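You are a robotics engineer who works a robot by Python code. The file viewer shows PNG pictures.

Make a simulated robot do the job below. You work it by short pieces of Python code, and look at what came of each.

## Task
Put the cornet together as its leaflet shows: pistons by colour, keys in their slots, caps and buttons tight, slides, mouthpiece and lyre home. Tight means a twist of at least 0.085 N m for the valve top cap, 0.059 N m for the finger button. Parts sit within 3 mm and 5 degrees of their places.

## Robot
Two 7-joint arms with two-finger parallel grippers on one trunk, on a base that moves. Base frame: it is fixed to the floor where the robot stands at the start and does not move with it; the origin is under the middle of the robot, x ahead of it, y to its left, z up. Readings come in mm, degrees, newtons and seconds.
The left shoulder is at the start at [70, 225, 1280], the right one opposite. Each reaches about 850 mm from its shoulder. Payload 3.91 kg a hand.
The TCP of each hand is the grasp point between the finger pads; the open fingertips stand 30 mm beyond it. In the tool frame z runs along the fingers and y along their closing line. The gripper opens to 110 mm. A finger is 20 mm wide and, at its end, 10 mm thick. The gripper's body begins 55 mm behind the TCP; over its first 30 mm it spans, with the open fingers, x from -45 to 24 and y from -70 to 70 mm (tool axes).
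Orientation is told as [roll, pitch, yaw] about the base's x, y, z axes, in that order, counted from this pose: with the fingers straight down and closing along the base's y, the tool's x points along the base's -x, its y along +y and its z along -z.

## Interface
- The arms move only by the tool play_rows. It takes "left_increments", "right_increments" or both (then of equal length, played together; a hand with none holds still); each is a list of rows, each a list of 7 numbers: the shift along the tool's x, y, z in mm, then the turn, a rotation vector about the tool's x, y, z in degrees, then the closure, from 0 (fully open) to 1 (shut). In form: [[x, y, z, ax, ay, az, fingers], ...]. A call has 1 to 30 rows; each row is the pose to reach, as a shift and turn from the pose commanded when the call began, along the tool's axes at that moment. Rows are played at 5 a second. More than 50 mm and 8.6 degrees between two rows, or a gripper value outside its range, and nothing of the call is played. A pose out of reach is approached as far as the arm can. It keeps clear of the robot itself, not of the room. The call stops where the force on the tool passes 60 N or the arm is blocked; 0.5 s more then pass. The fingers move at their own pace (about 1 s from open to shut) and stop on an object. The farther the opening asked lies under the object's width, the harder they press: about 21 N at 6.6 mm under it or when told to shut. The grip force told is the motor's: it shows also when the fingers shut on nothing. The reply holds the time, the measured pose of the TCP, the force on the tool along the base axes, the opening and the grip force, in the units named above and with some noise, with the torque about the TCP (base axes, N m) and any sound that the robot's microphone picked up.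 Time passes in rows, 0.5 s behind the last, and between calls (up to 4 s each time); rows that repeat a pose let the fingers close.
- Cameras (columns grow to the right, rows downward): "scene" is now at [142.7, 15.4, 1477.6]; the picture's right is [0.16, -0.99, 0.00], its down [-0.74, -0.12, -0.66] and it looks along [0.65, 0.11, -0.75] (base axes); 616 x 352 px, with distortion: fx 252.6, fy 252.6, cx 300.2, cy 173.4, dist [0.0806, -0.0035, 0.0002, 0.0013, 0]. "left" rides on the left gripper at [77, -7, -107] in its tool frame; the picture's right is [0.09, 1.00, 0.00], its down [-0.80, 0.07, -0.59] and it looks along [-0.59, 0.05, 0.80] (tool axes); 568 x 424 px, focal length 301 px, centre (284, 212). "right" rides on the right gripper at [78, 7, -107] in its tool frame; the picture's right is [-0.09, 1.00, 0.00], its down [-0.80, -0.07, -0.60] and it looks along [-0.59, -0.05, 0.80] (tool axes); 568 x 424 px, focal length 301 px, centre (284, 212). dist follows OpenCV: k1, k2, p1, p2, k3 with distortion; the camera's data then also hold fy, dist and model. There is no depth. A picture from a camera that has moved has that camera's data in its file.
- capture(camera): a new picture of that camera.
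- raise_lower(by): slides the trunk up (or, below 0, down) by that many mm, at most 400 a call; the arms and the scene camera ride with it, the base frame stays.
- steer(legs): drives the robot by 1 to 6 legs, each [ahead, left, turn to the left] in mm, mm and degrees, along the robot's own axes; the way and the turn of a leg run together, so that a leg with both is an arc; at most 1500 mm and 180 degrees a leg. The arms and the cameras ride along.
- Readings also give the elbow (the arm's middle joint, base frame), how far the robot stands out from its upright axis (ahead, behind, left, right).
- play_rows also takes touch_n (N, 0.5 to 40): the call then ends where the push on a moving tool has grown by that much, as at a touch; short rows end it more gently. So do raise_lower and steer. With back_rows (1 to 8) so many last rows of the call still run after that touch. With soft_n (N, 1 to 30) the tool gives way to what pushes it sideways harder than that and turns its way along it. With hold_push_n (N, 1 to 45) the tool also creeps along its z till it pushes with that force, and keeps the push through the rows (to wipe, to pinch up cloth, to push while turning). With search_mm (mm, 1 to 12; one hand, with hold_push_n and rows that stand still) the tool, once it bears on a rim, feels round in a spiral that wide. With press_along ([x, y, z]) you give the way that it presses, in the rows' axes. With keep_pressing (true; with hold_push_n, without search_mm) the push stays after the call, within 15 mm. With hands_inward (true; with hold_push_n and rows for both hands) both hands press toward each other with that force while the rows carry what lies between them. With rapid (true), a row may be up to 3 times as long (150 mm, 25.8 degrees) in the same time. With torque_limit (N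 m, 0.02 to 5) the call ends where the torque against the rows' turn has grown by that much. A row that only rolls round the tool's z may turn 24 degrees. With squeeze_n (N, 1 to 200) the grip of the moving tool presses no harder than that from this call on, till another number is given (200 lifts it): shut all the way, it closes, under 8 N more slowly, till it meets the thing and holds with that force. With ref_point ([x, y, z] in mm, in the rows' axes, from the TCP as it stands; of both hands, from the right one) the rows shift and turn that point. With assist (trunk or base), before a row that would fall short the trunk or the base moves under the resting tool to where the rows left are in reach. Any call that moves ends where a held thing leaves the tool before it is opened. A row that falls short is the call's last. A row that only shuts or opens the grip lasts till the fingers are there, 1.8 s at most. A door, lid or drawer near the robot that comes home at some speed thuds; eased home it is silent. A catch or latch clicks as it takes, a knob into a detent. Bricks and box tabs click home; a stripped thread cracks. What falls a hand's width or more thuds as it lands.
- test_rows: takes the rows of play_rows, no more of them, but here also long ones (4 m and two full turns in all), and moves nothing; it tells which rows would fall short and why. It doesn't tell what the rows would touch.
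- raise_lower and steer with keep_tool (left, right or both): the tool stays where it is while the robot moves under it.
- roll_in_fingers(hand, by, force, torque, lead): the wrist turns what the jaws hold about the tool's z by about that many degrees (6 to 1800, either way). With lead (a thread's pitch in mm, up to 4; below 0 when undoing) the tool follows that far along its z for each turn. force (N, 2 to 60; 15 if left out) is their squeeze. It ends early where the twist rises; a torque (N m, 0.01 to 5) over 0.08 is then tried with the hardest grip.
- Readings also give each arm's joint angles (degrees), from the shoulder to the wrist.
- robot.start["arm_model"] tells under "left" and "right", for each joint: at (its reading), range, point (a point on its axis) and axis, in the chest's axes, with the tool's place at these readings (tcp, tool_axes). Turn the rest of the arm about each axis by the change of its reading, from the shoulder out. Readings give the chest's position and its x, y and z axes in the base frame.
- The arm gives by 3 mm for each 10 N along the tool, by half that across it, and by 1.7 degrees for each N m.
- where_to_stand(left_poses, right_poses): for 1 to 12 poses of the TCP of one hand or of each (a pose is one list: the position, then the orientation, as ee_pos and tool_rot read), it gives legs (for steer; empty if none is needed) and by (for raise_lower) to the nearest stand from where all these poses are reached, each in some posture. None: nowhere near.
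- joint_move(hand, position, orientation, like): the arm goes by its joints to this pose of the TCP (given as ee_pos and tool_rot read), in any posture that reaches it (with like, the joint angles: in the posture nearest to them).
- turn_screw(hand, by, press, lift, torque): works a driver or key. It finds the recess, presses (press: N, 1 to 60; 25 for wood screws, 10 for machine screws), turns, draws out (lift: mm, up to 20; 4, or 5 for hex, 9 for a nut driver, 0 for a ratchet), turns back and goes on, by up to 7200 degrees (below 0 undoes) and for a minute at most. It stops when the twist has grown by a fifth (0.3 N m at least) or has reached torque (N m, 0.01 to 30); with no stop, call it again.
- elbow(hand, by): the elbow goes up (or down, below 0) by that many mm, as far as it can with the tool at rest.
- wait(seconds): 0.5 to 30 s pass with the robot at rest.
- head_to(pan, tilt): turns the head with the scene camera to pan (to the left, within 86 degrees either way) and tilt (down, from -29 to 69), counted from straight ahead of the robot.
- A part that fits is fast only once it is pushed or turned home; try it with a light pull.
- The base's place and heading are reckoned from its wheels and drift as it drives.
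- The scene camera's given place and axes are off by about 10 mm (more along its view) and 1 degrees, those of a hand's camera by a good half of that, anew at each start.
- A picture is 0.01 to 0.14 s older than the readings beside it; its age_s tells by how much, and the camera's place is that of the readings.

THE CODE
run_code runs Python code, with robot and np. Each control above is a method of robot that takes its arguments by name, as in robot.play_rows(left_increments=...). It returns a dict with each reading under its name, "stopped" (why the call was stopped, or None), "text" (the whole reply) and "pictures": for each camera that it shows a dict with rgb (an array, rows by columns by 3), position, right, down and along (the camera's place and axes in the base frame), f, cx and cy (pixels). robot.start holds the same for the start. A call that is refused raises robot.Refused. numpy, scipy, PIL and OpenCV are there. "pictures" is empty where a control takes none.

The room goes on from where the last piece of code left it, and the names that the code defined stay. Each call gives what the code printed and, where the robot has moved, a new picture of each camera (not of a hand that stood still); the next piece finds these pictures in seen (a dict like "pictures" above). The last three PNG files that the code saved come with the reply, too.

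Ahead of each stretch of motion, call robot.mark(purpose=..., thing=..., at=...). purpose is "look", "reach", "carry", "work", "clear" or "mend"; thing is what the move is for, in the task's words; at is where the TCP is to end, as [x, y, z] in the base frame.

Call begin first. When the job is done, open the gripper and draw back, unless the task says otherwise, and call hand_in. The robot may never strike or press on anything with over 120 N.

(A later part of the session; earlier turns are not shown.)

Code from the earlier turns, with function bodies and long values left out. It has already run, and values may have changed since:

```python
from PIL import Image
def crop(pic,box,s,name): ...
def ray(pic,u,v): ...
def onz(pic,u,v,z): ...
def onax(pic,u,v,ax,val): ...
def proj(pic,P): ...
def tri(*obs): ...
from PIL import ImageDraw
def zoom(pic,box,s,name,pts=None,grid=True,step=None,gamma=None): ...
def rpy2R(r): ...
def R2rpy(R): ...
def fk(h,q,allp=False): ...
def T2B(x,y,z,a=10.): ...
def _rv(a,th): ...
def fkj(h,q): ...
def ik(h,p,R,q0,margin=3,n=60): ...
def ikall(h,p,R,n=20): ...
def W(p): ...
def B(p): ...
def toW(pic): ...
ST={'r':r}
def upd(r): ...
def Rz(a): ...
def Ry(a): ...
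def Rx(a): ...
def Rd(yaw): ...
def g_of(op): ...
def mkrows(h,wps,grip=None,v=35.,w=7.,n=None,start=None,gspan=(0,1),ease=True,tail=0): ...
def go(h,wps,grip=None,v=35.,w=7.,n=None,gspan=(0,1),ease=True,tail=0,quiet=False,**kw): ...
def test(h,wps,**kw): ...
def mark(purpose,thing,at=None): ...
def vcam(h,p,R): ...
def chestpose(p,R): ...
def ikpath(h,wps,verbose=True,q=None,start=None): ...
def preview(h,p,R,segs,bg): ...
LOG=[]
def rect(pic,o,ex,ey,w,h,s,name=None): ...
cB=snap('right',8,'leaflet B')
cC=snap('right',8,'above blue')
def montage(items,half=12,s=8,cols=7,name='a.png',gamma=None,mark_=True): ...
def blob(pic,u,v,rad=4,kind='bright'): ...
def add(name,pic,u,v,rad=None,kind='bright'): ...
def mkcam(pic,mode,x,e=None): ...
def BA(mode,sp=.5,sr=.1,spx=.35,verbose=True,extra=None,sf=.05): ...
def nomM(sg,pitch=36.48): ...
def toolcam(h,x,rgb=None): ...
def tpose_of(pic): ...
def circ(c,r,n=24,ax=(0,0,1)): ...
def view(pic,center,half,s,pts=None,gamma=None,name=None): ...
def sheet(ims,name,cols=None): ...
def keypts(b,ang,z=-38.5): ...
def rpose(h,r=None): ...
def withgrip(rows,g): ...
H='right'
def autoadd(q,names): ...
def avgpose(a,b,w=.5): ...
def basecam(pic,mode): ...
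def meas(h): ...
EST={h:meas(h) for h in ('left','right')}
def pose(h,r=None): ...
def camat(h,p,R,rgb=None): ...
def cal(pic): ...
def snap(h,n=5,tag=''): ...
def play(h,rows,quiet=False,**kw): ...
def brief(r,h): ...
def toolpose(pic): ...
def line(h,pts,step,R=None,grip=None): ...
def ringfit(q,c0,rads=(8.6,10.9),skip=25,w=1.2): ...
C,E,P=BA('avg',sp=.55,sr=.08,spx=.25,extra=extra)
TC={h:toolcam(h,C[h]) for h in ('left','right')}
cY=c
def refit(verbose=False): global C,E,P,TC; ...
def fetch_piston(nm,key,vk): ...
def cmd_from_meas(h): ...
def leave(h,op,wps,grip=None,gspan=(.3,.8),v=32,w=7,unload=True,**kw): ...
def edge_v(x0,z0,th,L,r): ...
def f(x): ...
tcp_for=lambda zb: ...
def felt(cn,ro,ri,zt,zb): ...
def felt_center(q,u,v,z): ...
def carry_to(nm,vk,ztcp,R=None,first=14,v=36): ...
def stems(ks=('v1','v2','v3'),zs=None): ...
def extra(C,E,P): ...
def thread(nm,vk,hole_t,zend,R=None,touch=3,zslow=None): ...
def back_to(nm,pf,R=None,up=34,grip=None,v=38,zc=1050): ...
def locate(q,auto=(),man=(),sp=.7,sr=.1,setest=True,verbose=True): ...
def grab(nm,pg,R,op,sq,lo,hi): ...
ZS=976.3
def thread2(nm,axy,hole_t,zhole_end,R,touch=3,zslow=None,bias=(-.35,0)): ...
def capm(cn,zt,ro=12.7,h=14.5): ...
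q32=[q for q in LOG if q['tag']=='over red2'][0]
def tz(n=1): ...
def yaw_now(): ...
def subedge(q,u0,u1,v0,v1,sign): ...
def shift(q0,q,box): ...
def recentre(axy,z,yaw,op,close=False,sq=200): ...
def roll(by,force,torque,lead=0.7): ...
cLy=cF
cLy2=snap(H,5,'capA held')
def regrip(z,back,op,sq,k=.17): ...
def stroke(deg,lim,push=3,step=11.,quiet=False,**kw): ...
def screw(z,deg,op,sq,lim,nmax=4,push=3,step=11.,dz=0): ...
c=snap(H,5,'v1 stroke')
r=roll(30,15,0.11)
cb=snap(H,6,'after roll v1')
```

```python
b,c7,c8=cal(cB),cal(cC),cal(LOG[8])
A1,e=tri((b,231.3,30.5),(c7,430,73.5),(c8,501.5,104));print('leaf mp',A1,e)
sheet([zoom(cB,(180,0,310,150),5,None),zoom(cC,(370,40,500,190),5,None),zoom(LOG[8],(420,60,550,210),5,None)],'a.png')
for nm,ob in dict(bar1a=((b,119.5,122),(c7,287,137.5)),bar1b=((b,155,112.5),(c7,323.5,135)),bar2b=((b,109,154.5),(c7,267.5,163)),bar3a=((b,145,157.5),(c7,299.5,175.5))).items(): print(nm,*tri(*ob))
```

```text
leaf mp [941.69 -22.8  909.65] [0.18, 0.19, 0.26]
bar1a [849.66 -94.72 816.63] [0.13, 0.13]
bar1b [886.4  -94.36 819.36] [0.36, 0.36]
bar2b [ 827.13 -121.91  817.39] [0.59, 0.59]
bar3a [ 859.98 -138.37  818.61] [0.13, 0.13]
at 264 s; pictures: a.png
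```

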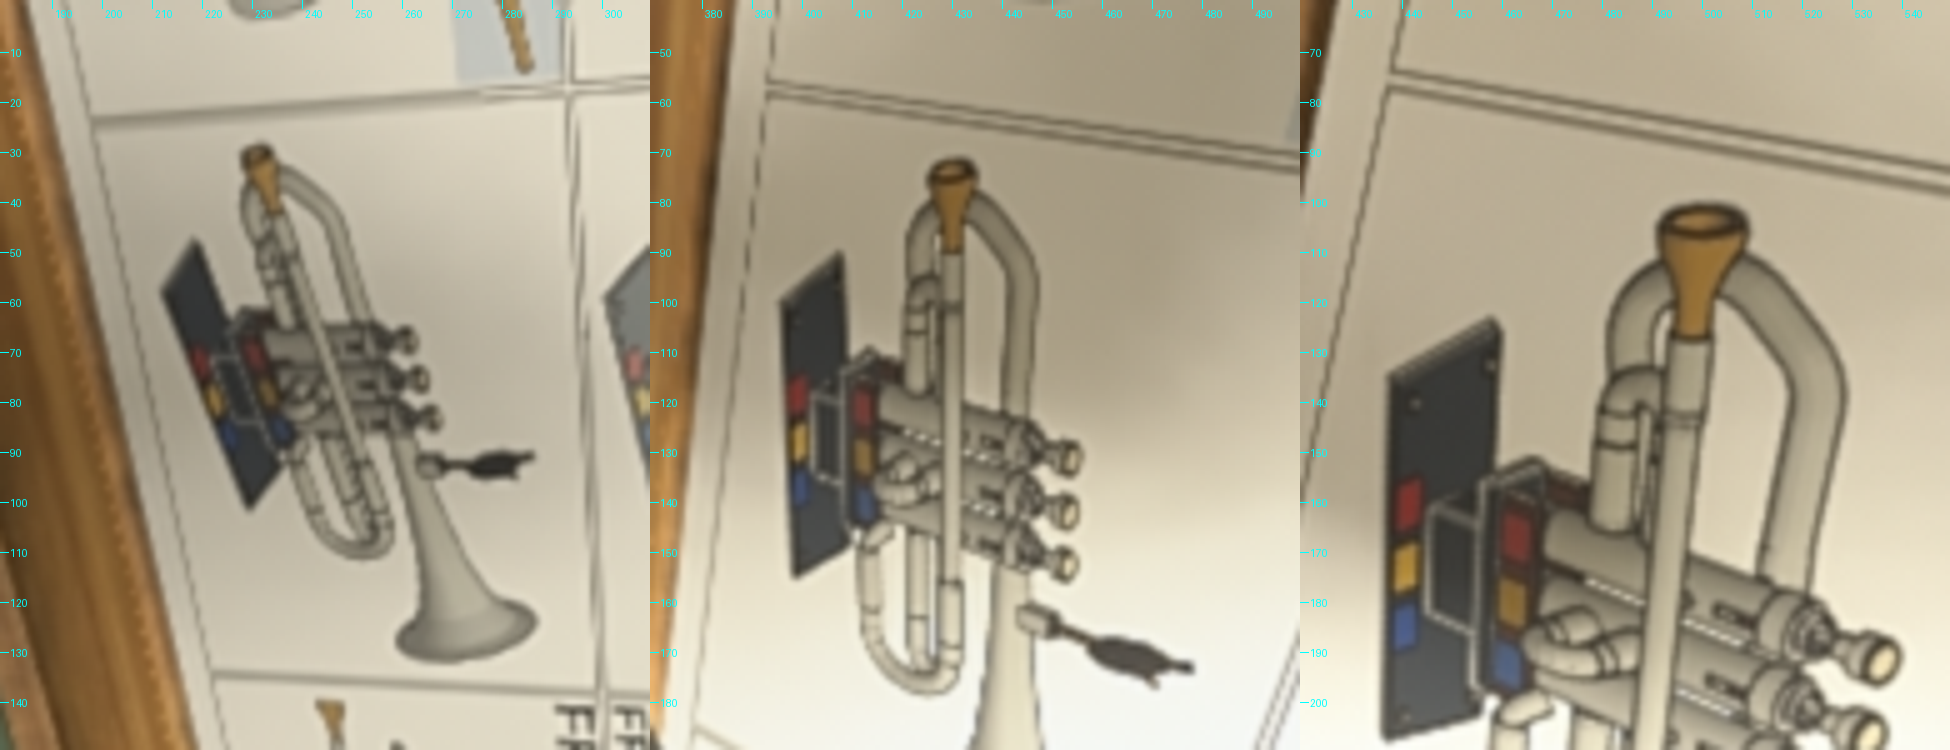

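```python
p0,R0=EST[H];RC=Rd(105);pf=np.r_[P['capC'][:2],870.]
wps=[(p0+[0,0,36],R0),([745,220,1050],Rd(108)),([790,50,1048],Rd(106)),([835,-90,975],RC),([845,-115,905],RC),(pf,RC)]
ikpath(H,wps)
mark('reach','valve top cap',pf-[0,0,22])
go(H,wps,v=40,w=8,grip=g_of(30),gspan=(.3,.7))
c=snap(H,6,'over capC');cF=c;cCap=c
locate(cF,['btn1','btn2','blk3'],[(P['capC'],tuple(proj(cal(c),P['capC'])))][:0])
zoom(c,(170,20,400,250),6,'a.png',step=10,gamma=1.,pts=proj(cal(c),capm(P['capC'],823.3,11.6,10)))
```

```text
[ 732.  312. 1018.] [  0.   0. 109.] q [ 107.  -17. -110.   69.  -72.   24.   68.] err 0.0 worst 0.1
[ 745  220 1050] [  0.   0. 108.] q [ 111.    1. -108.   87.  -73.   22.   67.] err 0.2 worst 0.2
[ 790   50 1048] [  0.   0. 106.] q [ 114.   26. -117.   96.  -72.   20.   52.] err 0.0 worst 0.2
[835 -90 975] [  0.   0. 105.] q [ 109.   37. -128.   85.  -65.   17.   32.] err 0.0 worst 0.2
[ 845 -115  905] [  0.   0. 105.] q [ 100.   35. -131.   77.  -57.   16.   28.] err 0.1 worst 0.2
[ 847. -117.  870.] [  0.   0. 105.] q [  95.   34. -132.   72.  -54.   15.   27.] err 0.0 worst 0.2
right t=268.7 p=[ 847.4 -118.7  869.2] (meas-pred [ 1.1 -2.3 -1.4]) rpy=[ -0.    0.  105.1] F=[-0.  -0.6 -0.8] T=[0.03, -0.005, -0.06] open=31.0 gf=0.0 q=[  94   36 -127   73  -57   12   25]
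located [ 848.24 -118.95  868.23] shift [ 0.83 -0.22 -0.99 -0.01 -0.04  0.  ] [('btn1', [-0.1, -0.1])]
at 269 s; pictures: scene, right, a.png
```

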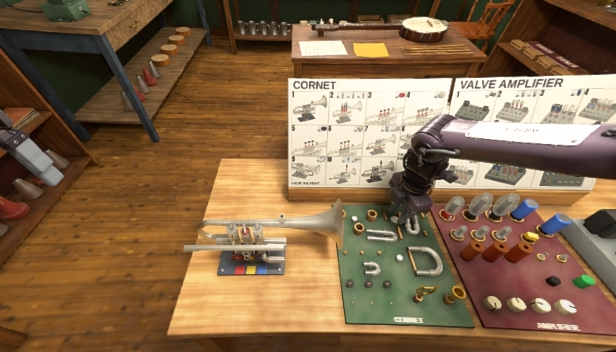

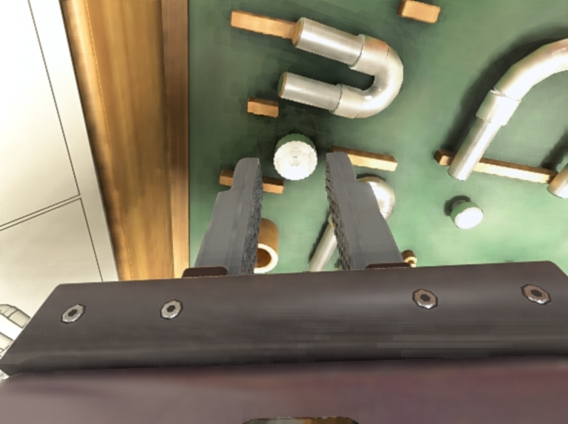

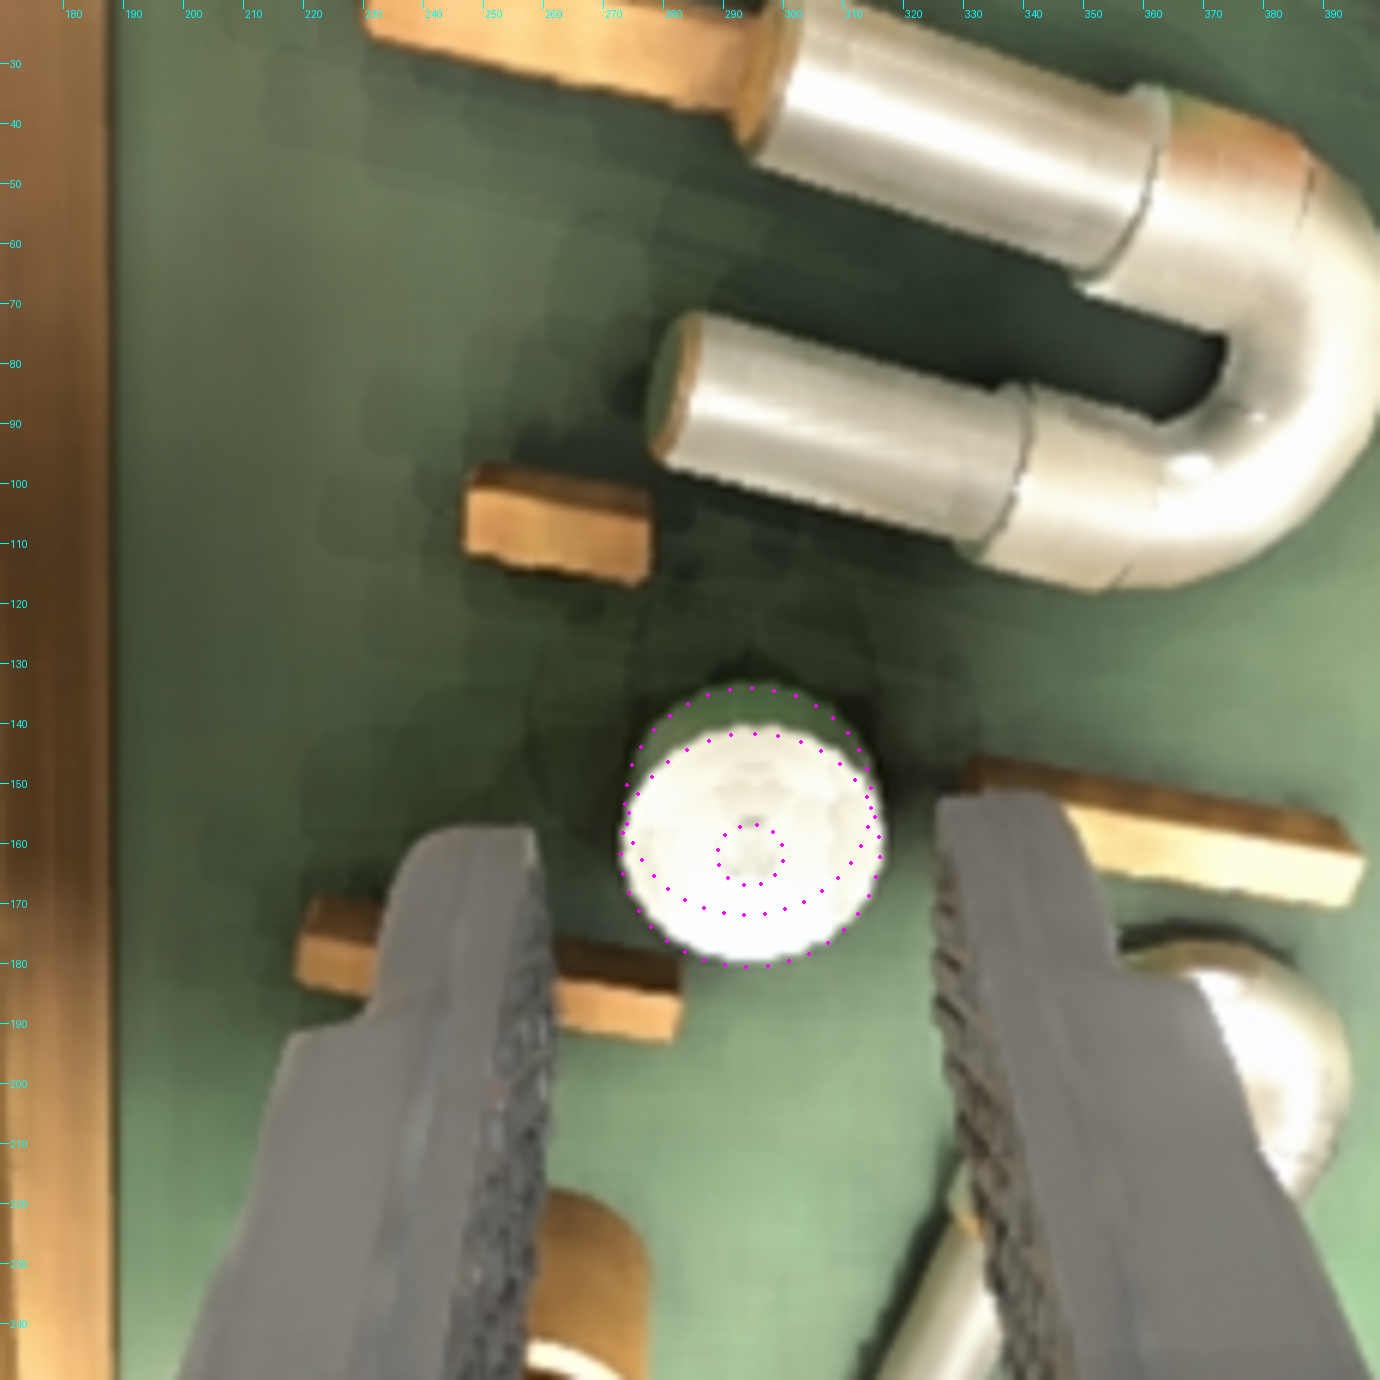

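```python
locate(cF,['btn1'],[(P['capC'],(294.6,160.9))])
k=cal(cF)
for ob in (((k,277.5,106),(c7,299.7,178.7)),((k,247,100.5),(c7,314,178)),((k,283,185),(c7,286.5,135.3)),((k,396.8,162.5),(c7,233,162.5))): print(*tri(*ob))
```

```text
located [ 848.11 -118.49  868.18] shift [-0.13  0.45 -0.05 -0.   -0.05  0.08] [('m', [-0.0, 0.4]), ('btn1', [0.0, -0.4])]
[ 860.43 -142.97  817.82] [0.36, 0.36]
[ 875.84 -142.96  818.5 ] [0.11, 0.11]
[849.1  -94.58 811.51] [0.15, 0.15]
[ 787.62 -121.68  810.54] [1.13, 1.13]
at 269 s; pictures: none, as the robot has not moved
```

```python
pg=np.array([846.8,-117.7,848.4])
mark('reach','valve top cap',pg)
r=play(H,withgrip(mkrows(H,[(pg,RC)],n=5,ease=False),1.0),squeeze_n=14,touch_n=4)
assert not r['stopped'] and 20<r['right_opening']<24
c0=snap(H,5,'capC held');p0=EST[H][0]
R1_=Rd(124);t=np.r_[P['v2'][:2],ZS+6+15+25]
wps=[(p0+[0,0,22],RC),([838,-100,930],Rd(107)),([800,5,1035],Rd(112)),([750,160,1052],Rd(120)),([t[0]+2,t[1]-15,1044],Rd(124)),(t,R1_)]
mark('carry','valve top cap',t)
go(H,wps,v=36)
c=snap(H,8,'cap over v2');cG=c
zoom(cG,(235,50,375,225),8,'a.png',step=5,gamma=1.3,pts=proj(cal(cG),stems()))
zoom(c0,(250,135,340,225),9,'b.png',step=5,gamma=.8)
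```

```text
right t=271.4 p=[ 846.8 -117.7  848.8] (meas-pred [0.  0.1 1.5]) rpy=[ -0.   -0.1 105. ] F=[ 0.1 -0.   0.3] T=[0.013, 0.018, 0.02] open=22.0 gf=11.9 q=[  91   35 -126   71  -56   12   25]
right t=276.4 p=[ 732.4  281.6 1022.3] (meas-pred [ 0.8 -0.1  0.1]) rpy=[ -0.1  -0.1 123.9] F=[ 0.7 -0.2  0.3] T=[0.01, -0.002, 0.01] open=22.0 gf=12.5 q=[ 109  -10 -111   80  -69   23   56]
at 276 s; pictures: scene, right, a.png, b.png
```

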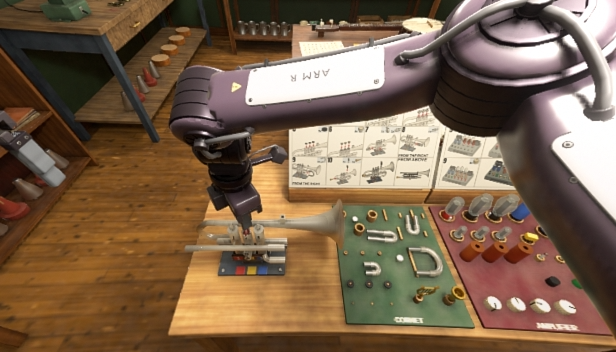

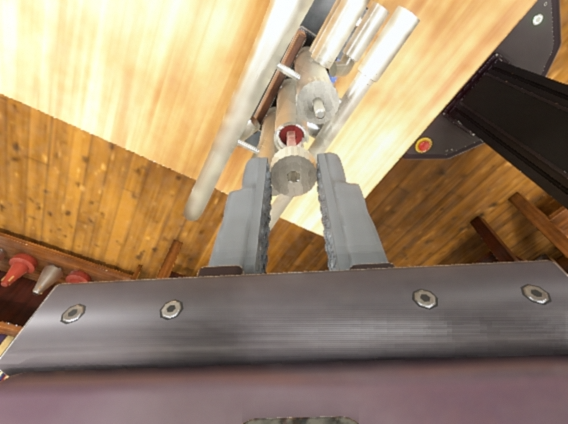

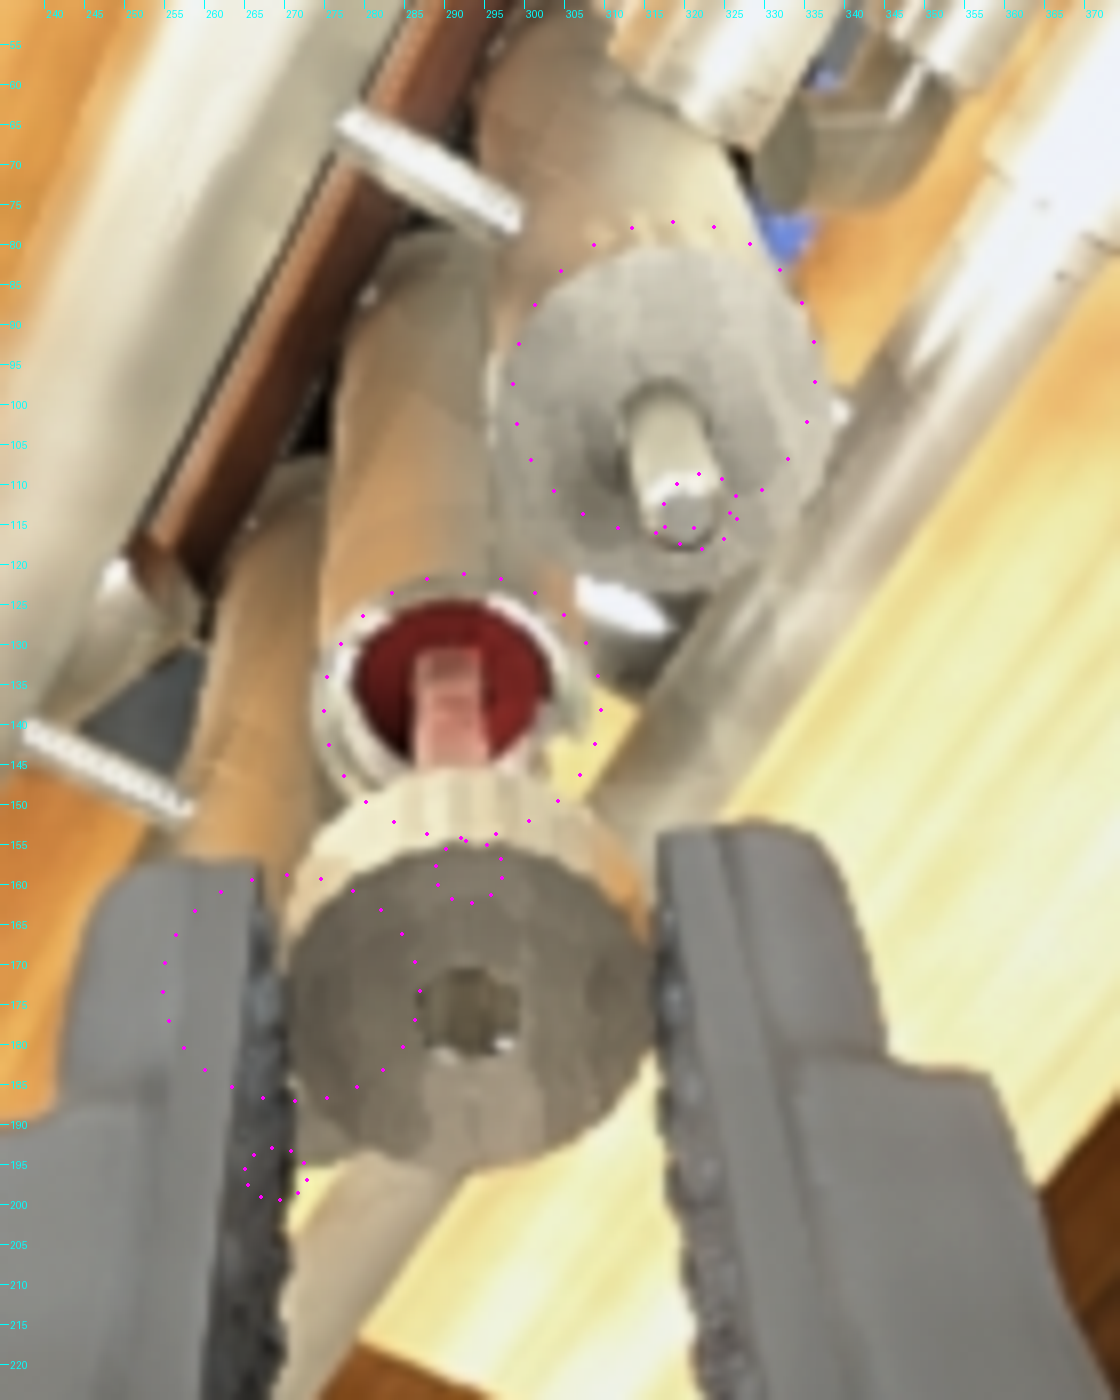

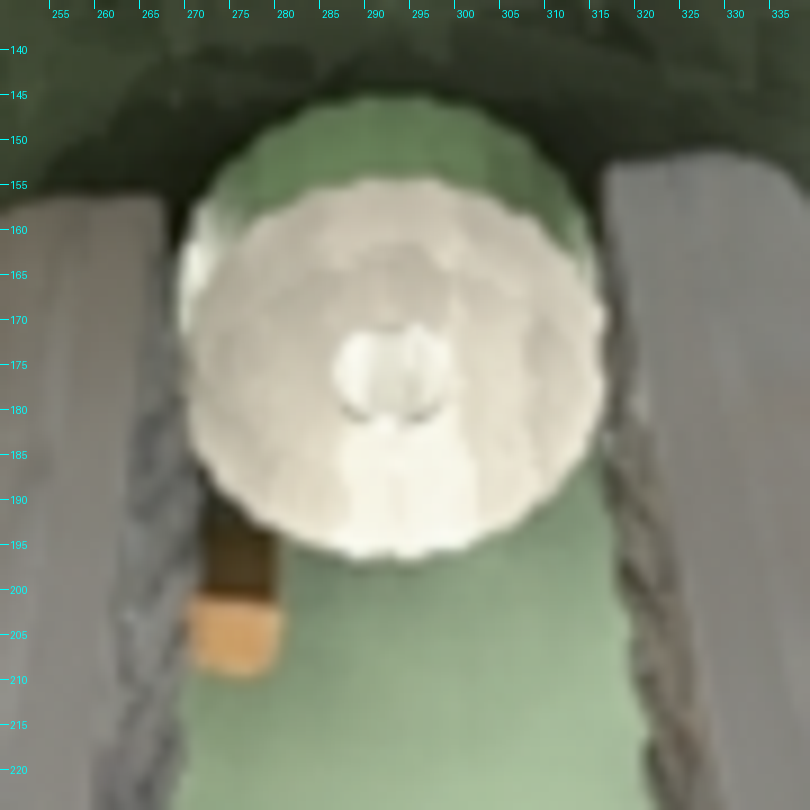

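```python
P['st3'][2]=976.6
locate(cG,[],[(P['v2'],(291.0,138.7)),(P['st3'],(320.1,114.0))])
hole=onz(TC[H],293.0,176.2,25.4);print(hole)
R1_=Rd(122)
r=thread2('valve top cap',(P['v2']+P['st2'])/2,hole,955,R1_,touch=4,zslow=983,bias=(-.1,-.2))
c=snap(H,5,'cap on v2');a=zoom(c,(245,115,345,235),8,None,step=5,gamma=1.,pts=proj(cal(c),stems()))
assert r['stopped'] and EST[H][0][2]<988.5
mark('work','valve top cap',EST[H][0])
r=stroke(64,0.09,4,13,squeeze_n=10)
if not r['stopped']: r=screw(984.5,64,27,10,0.09,nmax=3,step=16,dz=-.15)
c=snap(H,5,'v2 stroke');b=zoom(c,(245,115,345,235),8,None,step=5,gamma=1.,pts=proj(cal(c),stems()))
sheet([a,b],'a.png')
```

```text
located [ 731.59  281.12 1022.4 ] shift [-0.78 -0.48  0.05 -0.02 -0.01 -0.03] [('m', [-0.2, -0.3]), ('m', [0.3, 0.2])]
[ 0.76 -0.02 25.4 ]
right t=279.5 p=[732.  283.6 987.6] (meas-pred [0.6 1.4 7.2]) rpy=[  0.2   0.3 122.3] F=[-0.6 -0.3 -3.1] T=[-0.016, 0.023, 0.0] open=21.6 gf=11.5 q=[ 105  -11 -113   78  -68   20   58]
    stopped in row 13 (right hand): the force on the tool changed by as much as was asked; the commanded pose now lies on the row's line, as far along as the tool got
   STOPPED: stopped in row 13 (right hand): the force on the tool changed by as much as was asked; the commanded pose now lies on the row's line, as far along as the tool got
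right t=281.1 p=[733.  283.2 986.1] (meas-pred [ 1.  -0.4 -1.5]) rpy=[-0.3 -0.  57.8] F=[ 0.3 -1.4  2.1] T=[-0.033, -0.015, 0.02] open=20.8 gf=9.9 q=[  96   -9 -103   74  -78    9  116]
 stroke 0 F [ 0.1 -0.2  3.9] Tz 0.04 open 22.4 p [732.1 282.3 984.5] yaw 57.8 None
 stroke 1 F [-0.9 -1.2  2.2] Tz 0.02 open 21.9 p [731.4 282.7 983.3] yaw 58.1 None
 stroke 2 F [-1.5 -2.6  5.6] Tz -0.02 open 21.0 p [731.8 281.4 984.4] yaw 57.8 None
at 293 s; pictures: scene, right, a.png
```

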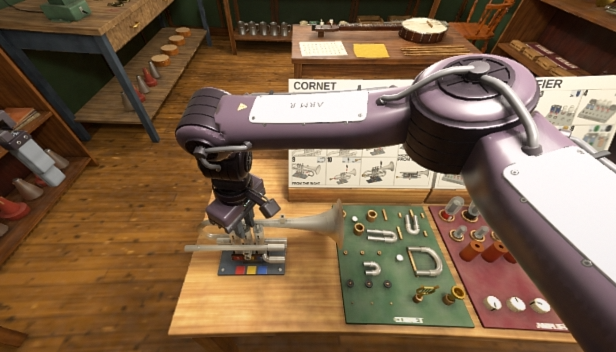

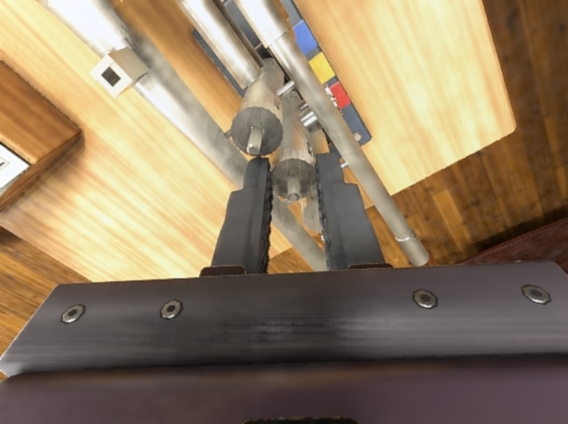

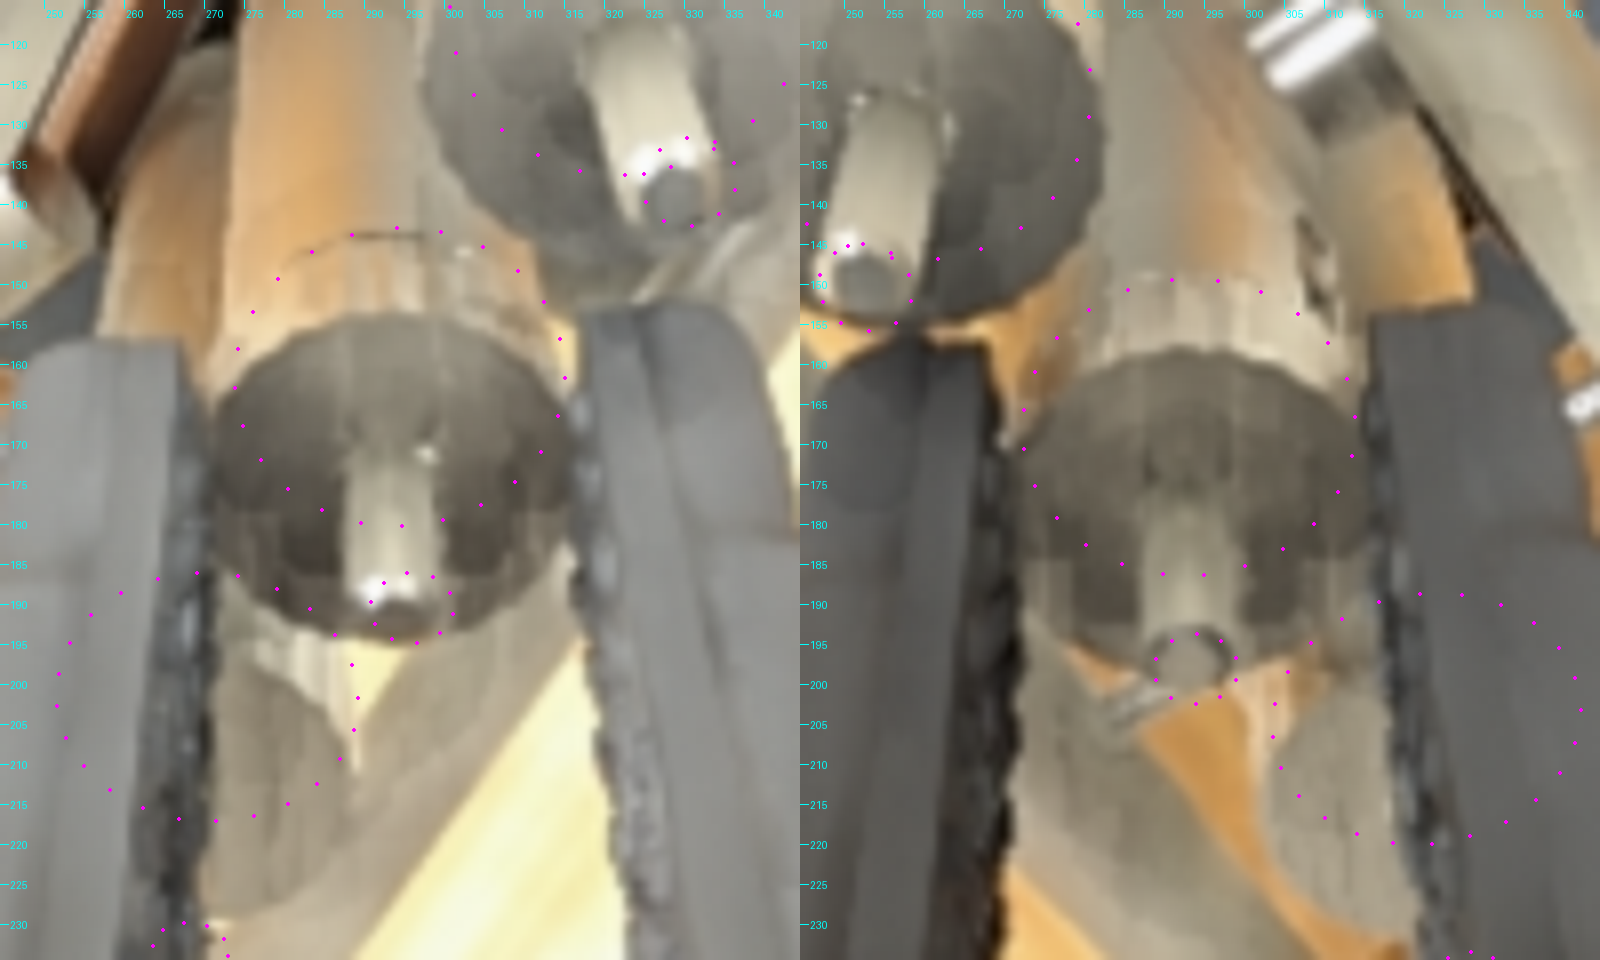

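```python
def batch(z,deg,op,sq,cycles=3,lead=.75,k=.2):
    F=W(ST['r'][H+'_ft_force']);p0,R0=EST[H]
    d=np.r_[np.clip(F[:2]*k,-.9,.9),F[2]*.35+np.clip((z-p0[2])*.5,-1,1)]
    dt=R0.T@d;n=int(np.ceil(deg/23.5));g=g_of(op);rows=[]
    for c_ in range(cycles):
        row=lambda a,gg,dz=0:[float(dt[0]),float(dt[1]),float(dt[2]+dz),0,0,float(a),gg]
        rows+=[row(0,g)]+[row(-deg*j/n,g) for j in range(1,n+1)]+[row(-deg,1.)]
        rows+=[row(-deg+deg*j/n,1.,lead*deg/360*j/n) for j in range(1,n+1)]
        dt=dt+[0,0,lead*deg/360]
    r=play(H,rows,quiet=True,squeeze_n=sq)
    print(' batch t',r['time'],'F',W(r[H+'_ft_force']).round(1),'Tz %.2f'%tz(),'open',r[H+'_opening'],'p',EST[H][0].round(1),'yaw %.1f'%yaw_now(),r['stopped'])
    return r
mark('work','valve top cap',EST[H][0])
for j in range(4):
    r=batch(984-.4*j,64,27,10)
    if r['stopped'] or np.linalg.norm(W(r[H+'_ft_force']))>7 or abs(tz())>.075: break
c=snap(H,5,'v2 stroke');zoom(c,(245,115,345,235),8,'a.png',step=5,gamma=1.,pts=proj(cal(c),stems()))
```

```text
batch t 301.8 F [ 0.  -1.   2.6] Tz 0.03 open 20.9 p [731.8 281.2 985.5] yaw 57.8 None
 batch t 311.5 F [-0.6 -1.1  1. ] Tz 0.04 open 20.9 p [731.8 281.2 984.7] yaw 57.9 None
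 batch t 321.0 F [ 3.   1.7 -0.2] Tz -0.01 open 20.9 p [731.7 281.4 983.8] yaw 57.9 None
 batch t 330.5 F [ 1.7 -0.2  2.2] Tz -0.01 open 22.0 p [732.3 282.  982.7] yaw 57.9 None
at 330 s; pictures: scene, a.png
```

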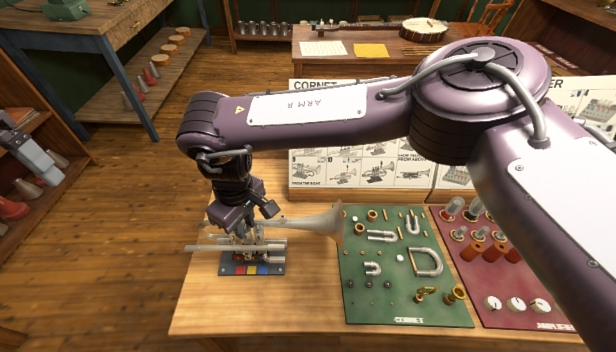

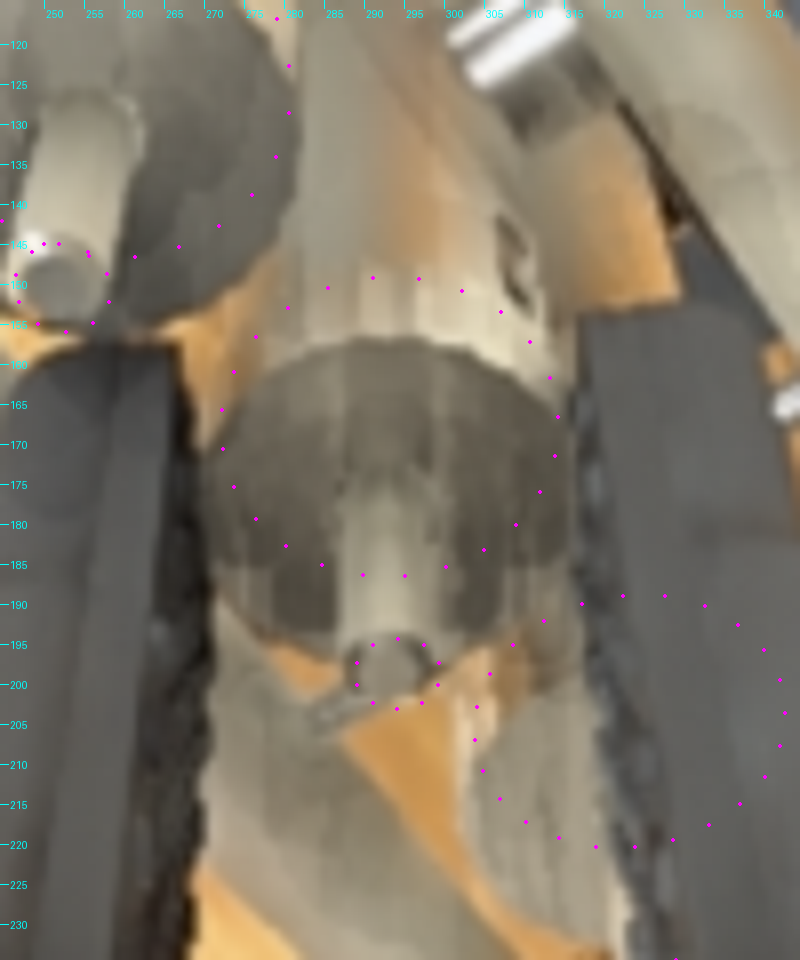

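```python
r=screw(983,64,27,10,0.07,nmax=4,step=9.2)
c=snap(H,5,'v2 stroke');zoom(c,(245,115,345,235),8,'a.png',step=5,gamma=1.,pts=proj(cal(c),stems()))
```

```text
stroke 0 F [-2.1 -1.4  2. ] Tz 0.02 open 22.1 p [731.9 280.6 983.7] yaw 58.2 None
right t=338.5 p=[732.1 281.1 983. ] (meas-pred [ 0.4  0.6 -0.8]) rpy=[  0.1   0.3 108.1] F=[-0.3 -0.5  0.2] T=[-0.039, 0.007, -0.1] open=20.8 gf=10.1 q=[ 106  -12 -115   78  -66   20   72]
    stopped in row 3 (right hand): the torque grew by the amount asked; the commanded pose is now the measured one
   STOPPED: stopped in row 3 (right hand): the torque grew by the amount asked; the commanded pose is now the measured one
 stroke 1 F [-0.3 -0.5  0.2] Tz -0.10 open 20.8 p [732.1 281.1 983. ] yaw 108.1 stopped in row 3 (right hand): the torque grew by the amount asked; the commanded pose is now the measured one
at 339 s; pictures: scene, right, a.png
```

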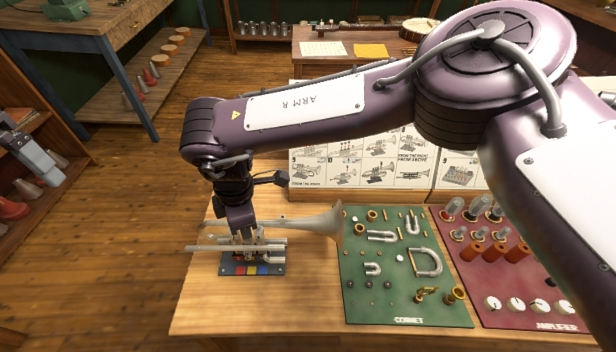

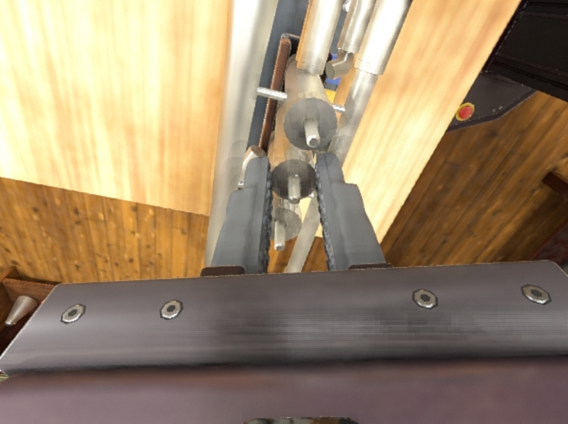

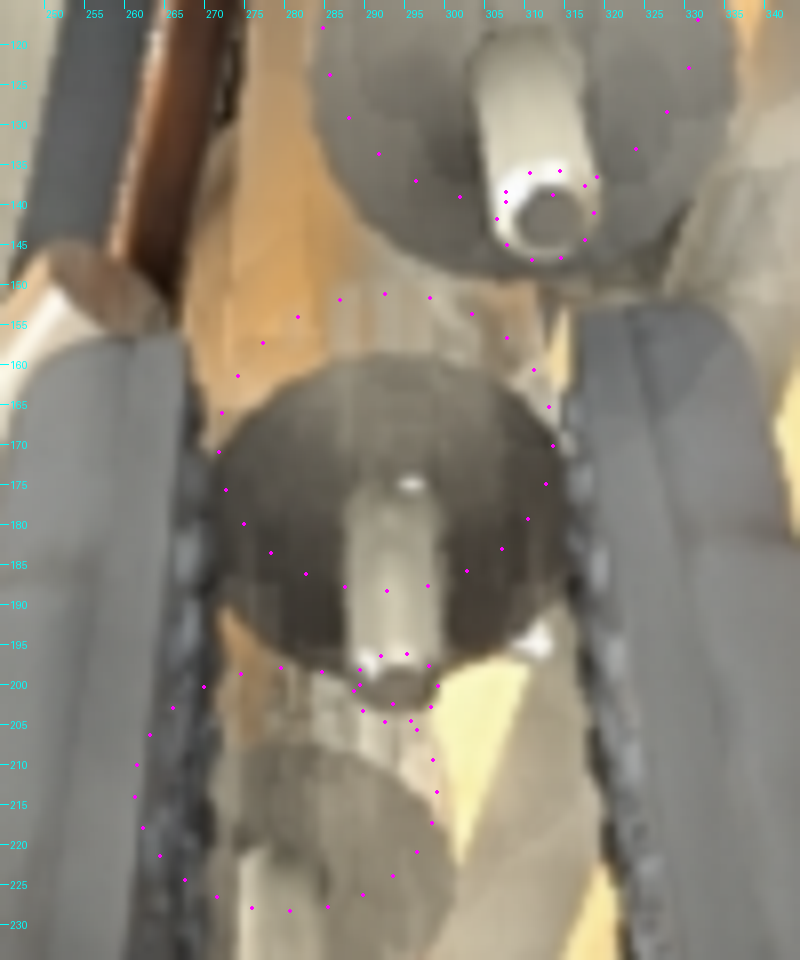

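```python
mark('work','valve top cap',EST[H][0])
r=roll(28,15,0.11)
cb=snap(H,6,'after roll v2')
zoom(cb,(245,80,345,265),7,'a.png',step=5,pts=proj(cal(cb),np.vstack([circ(P[k]+[0,0,9.7],11.6) for k in ('v1','v2','v3')]+[circ(P[k],1.7,8) for k in ('st1','st2','st3')])))
```

```text
right t=348.9 p=[732.1 281.8 983.8] (meas-pred 0) rpy=[  0.3   0.2 100.3] F=[-1.1 -0.4 -0.1] T=[0.018, -0.013, -0.05] open=32.8 gf=0.1 q=[ 104  -11 -113   77  -68   19   79]
    fingers rolled: 2.0 | strokes: 2 | stopped: the twist at the wrist rose to the torque asked for
   STOPPED: the twist at the wrist rose to the torque asked for
at 349 s; pictures: scene, right, a.png
```

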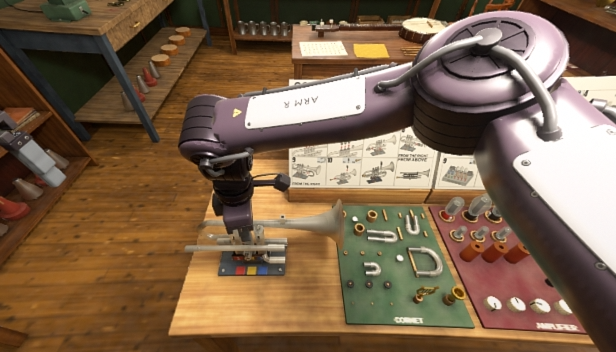

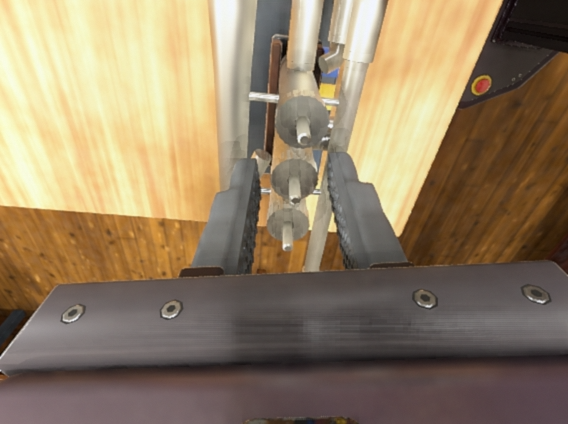

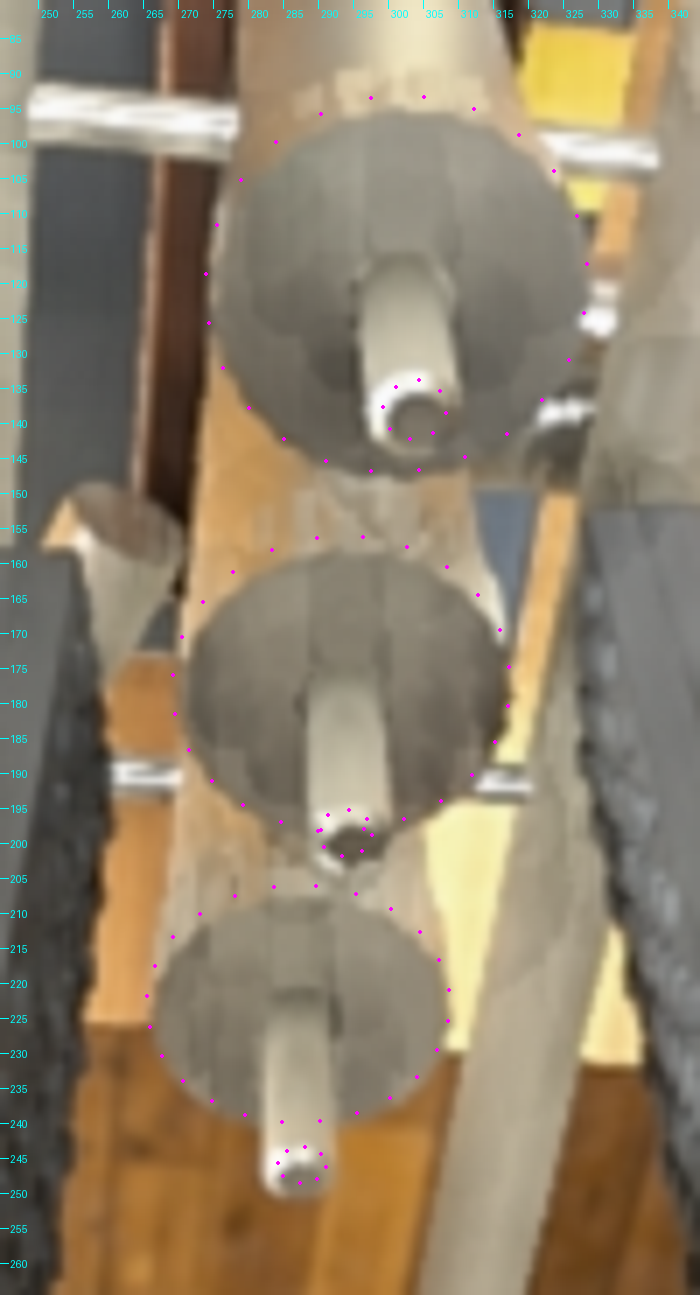

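```python
def ortho(q,x0,x1,y0,y1,z,s=6,name=None,gamma=None,pts=None):
    c=cal(q);im=rect(c,[x1,y1,z],[0,-1,0],[-1,0,0],y1-y0,x1-x0,s)
    if gamma: im=(255*(im/255.)**gamma).astype(np.uint8)
    im=Image.fromarray(im);d=ImageDraw.Draw(im)
    for y in range(int(np.ceil(y0/10))*10,int(y1),10):
        X=(y1-y)*s;d.line([X,0,X,8],fill=(0,255,255));d.text((X+2,8),str(y),fill=(0,255,255))
        for x in range(int(np.ceil(x0/10))*10,int(x1),10): Y=(x1-x)*s;d.ellipse([X-1,Y-1,X+1,Y+1],fill=(0,255,255))
    for x in range(int(np.ceil(x0/10))*10,int(x1),10): Y=(x1-x)*s;d.text((2,Y-5),str(x),fill=(0,255,255))
    if pts is not None:
        for p_ in pts: X=(y1-p_[1])*s;Y=(x1-p_[0])*s;d.ellipse([X-1.5,Y-1.5,X+1.5,Y+1.5],fill=(255,0,255))
    if name: im.save(name)
    return im
sheet([ortho(q,650,740,-80,10,815.5,8) for q in (q32,cLy,cY,LOG[8])],'a.png',2)
sheet([zoom(q,(260,10,420,190),5,None) for q in (cLy,cLy2)],'b.png')
```

```text
at 349 s; pictures: a.png, b.png
```

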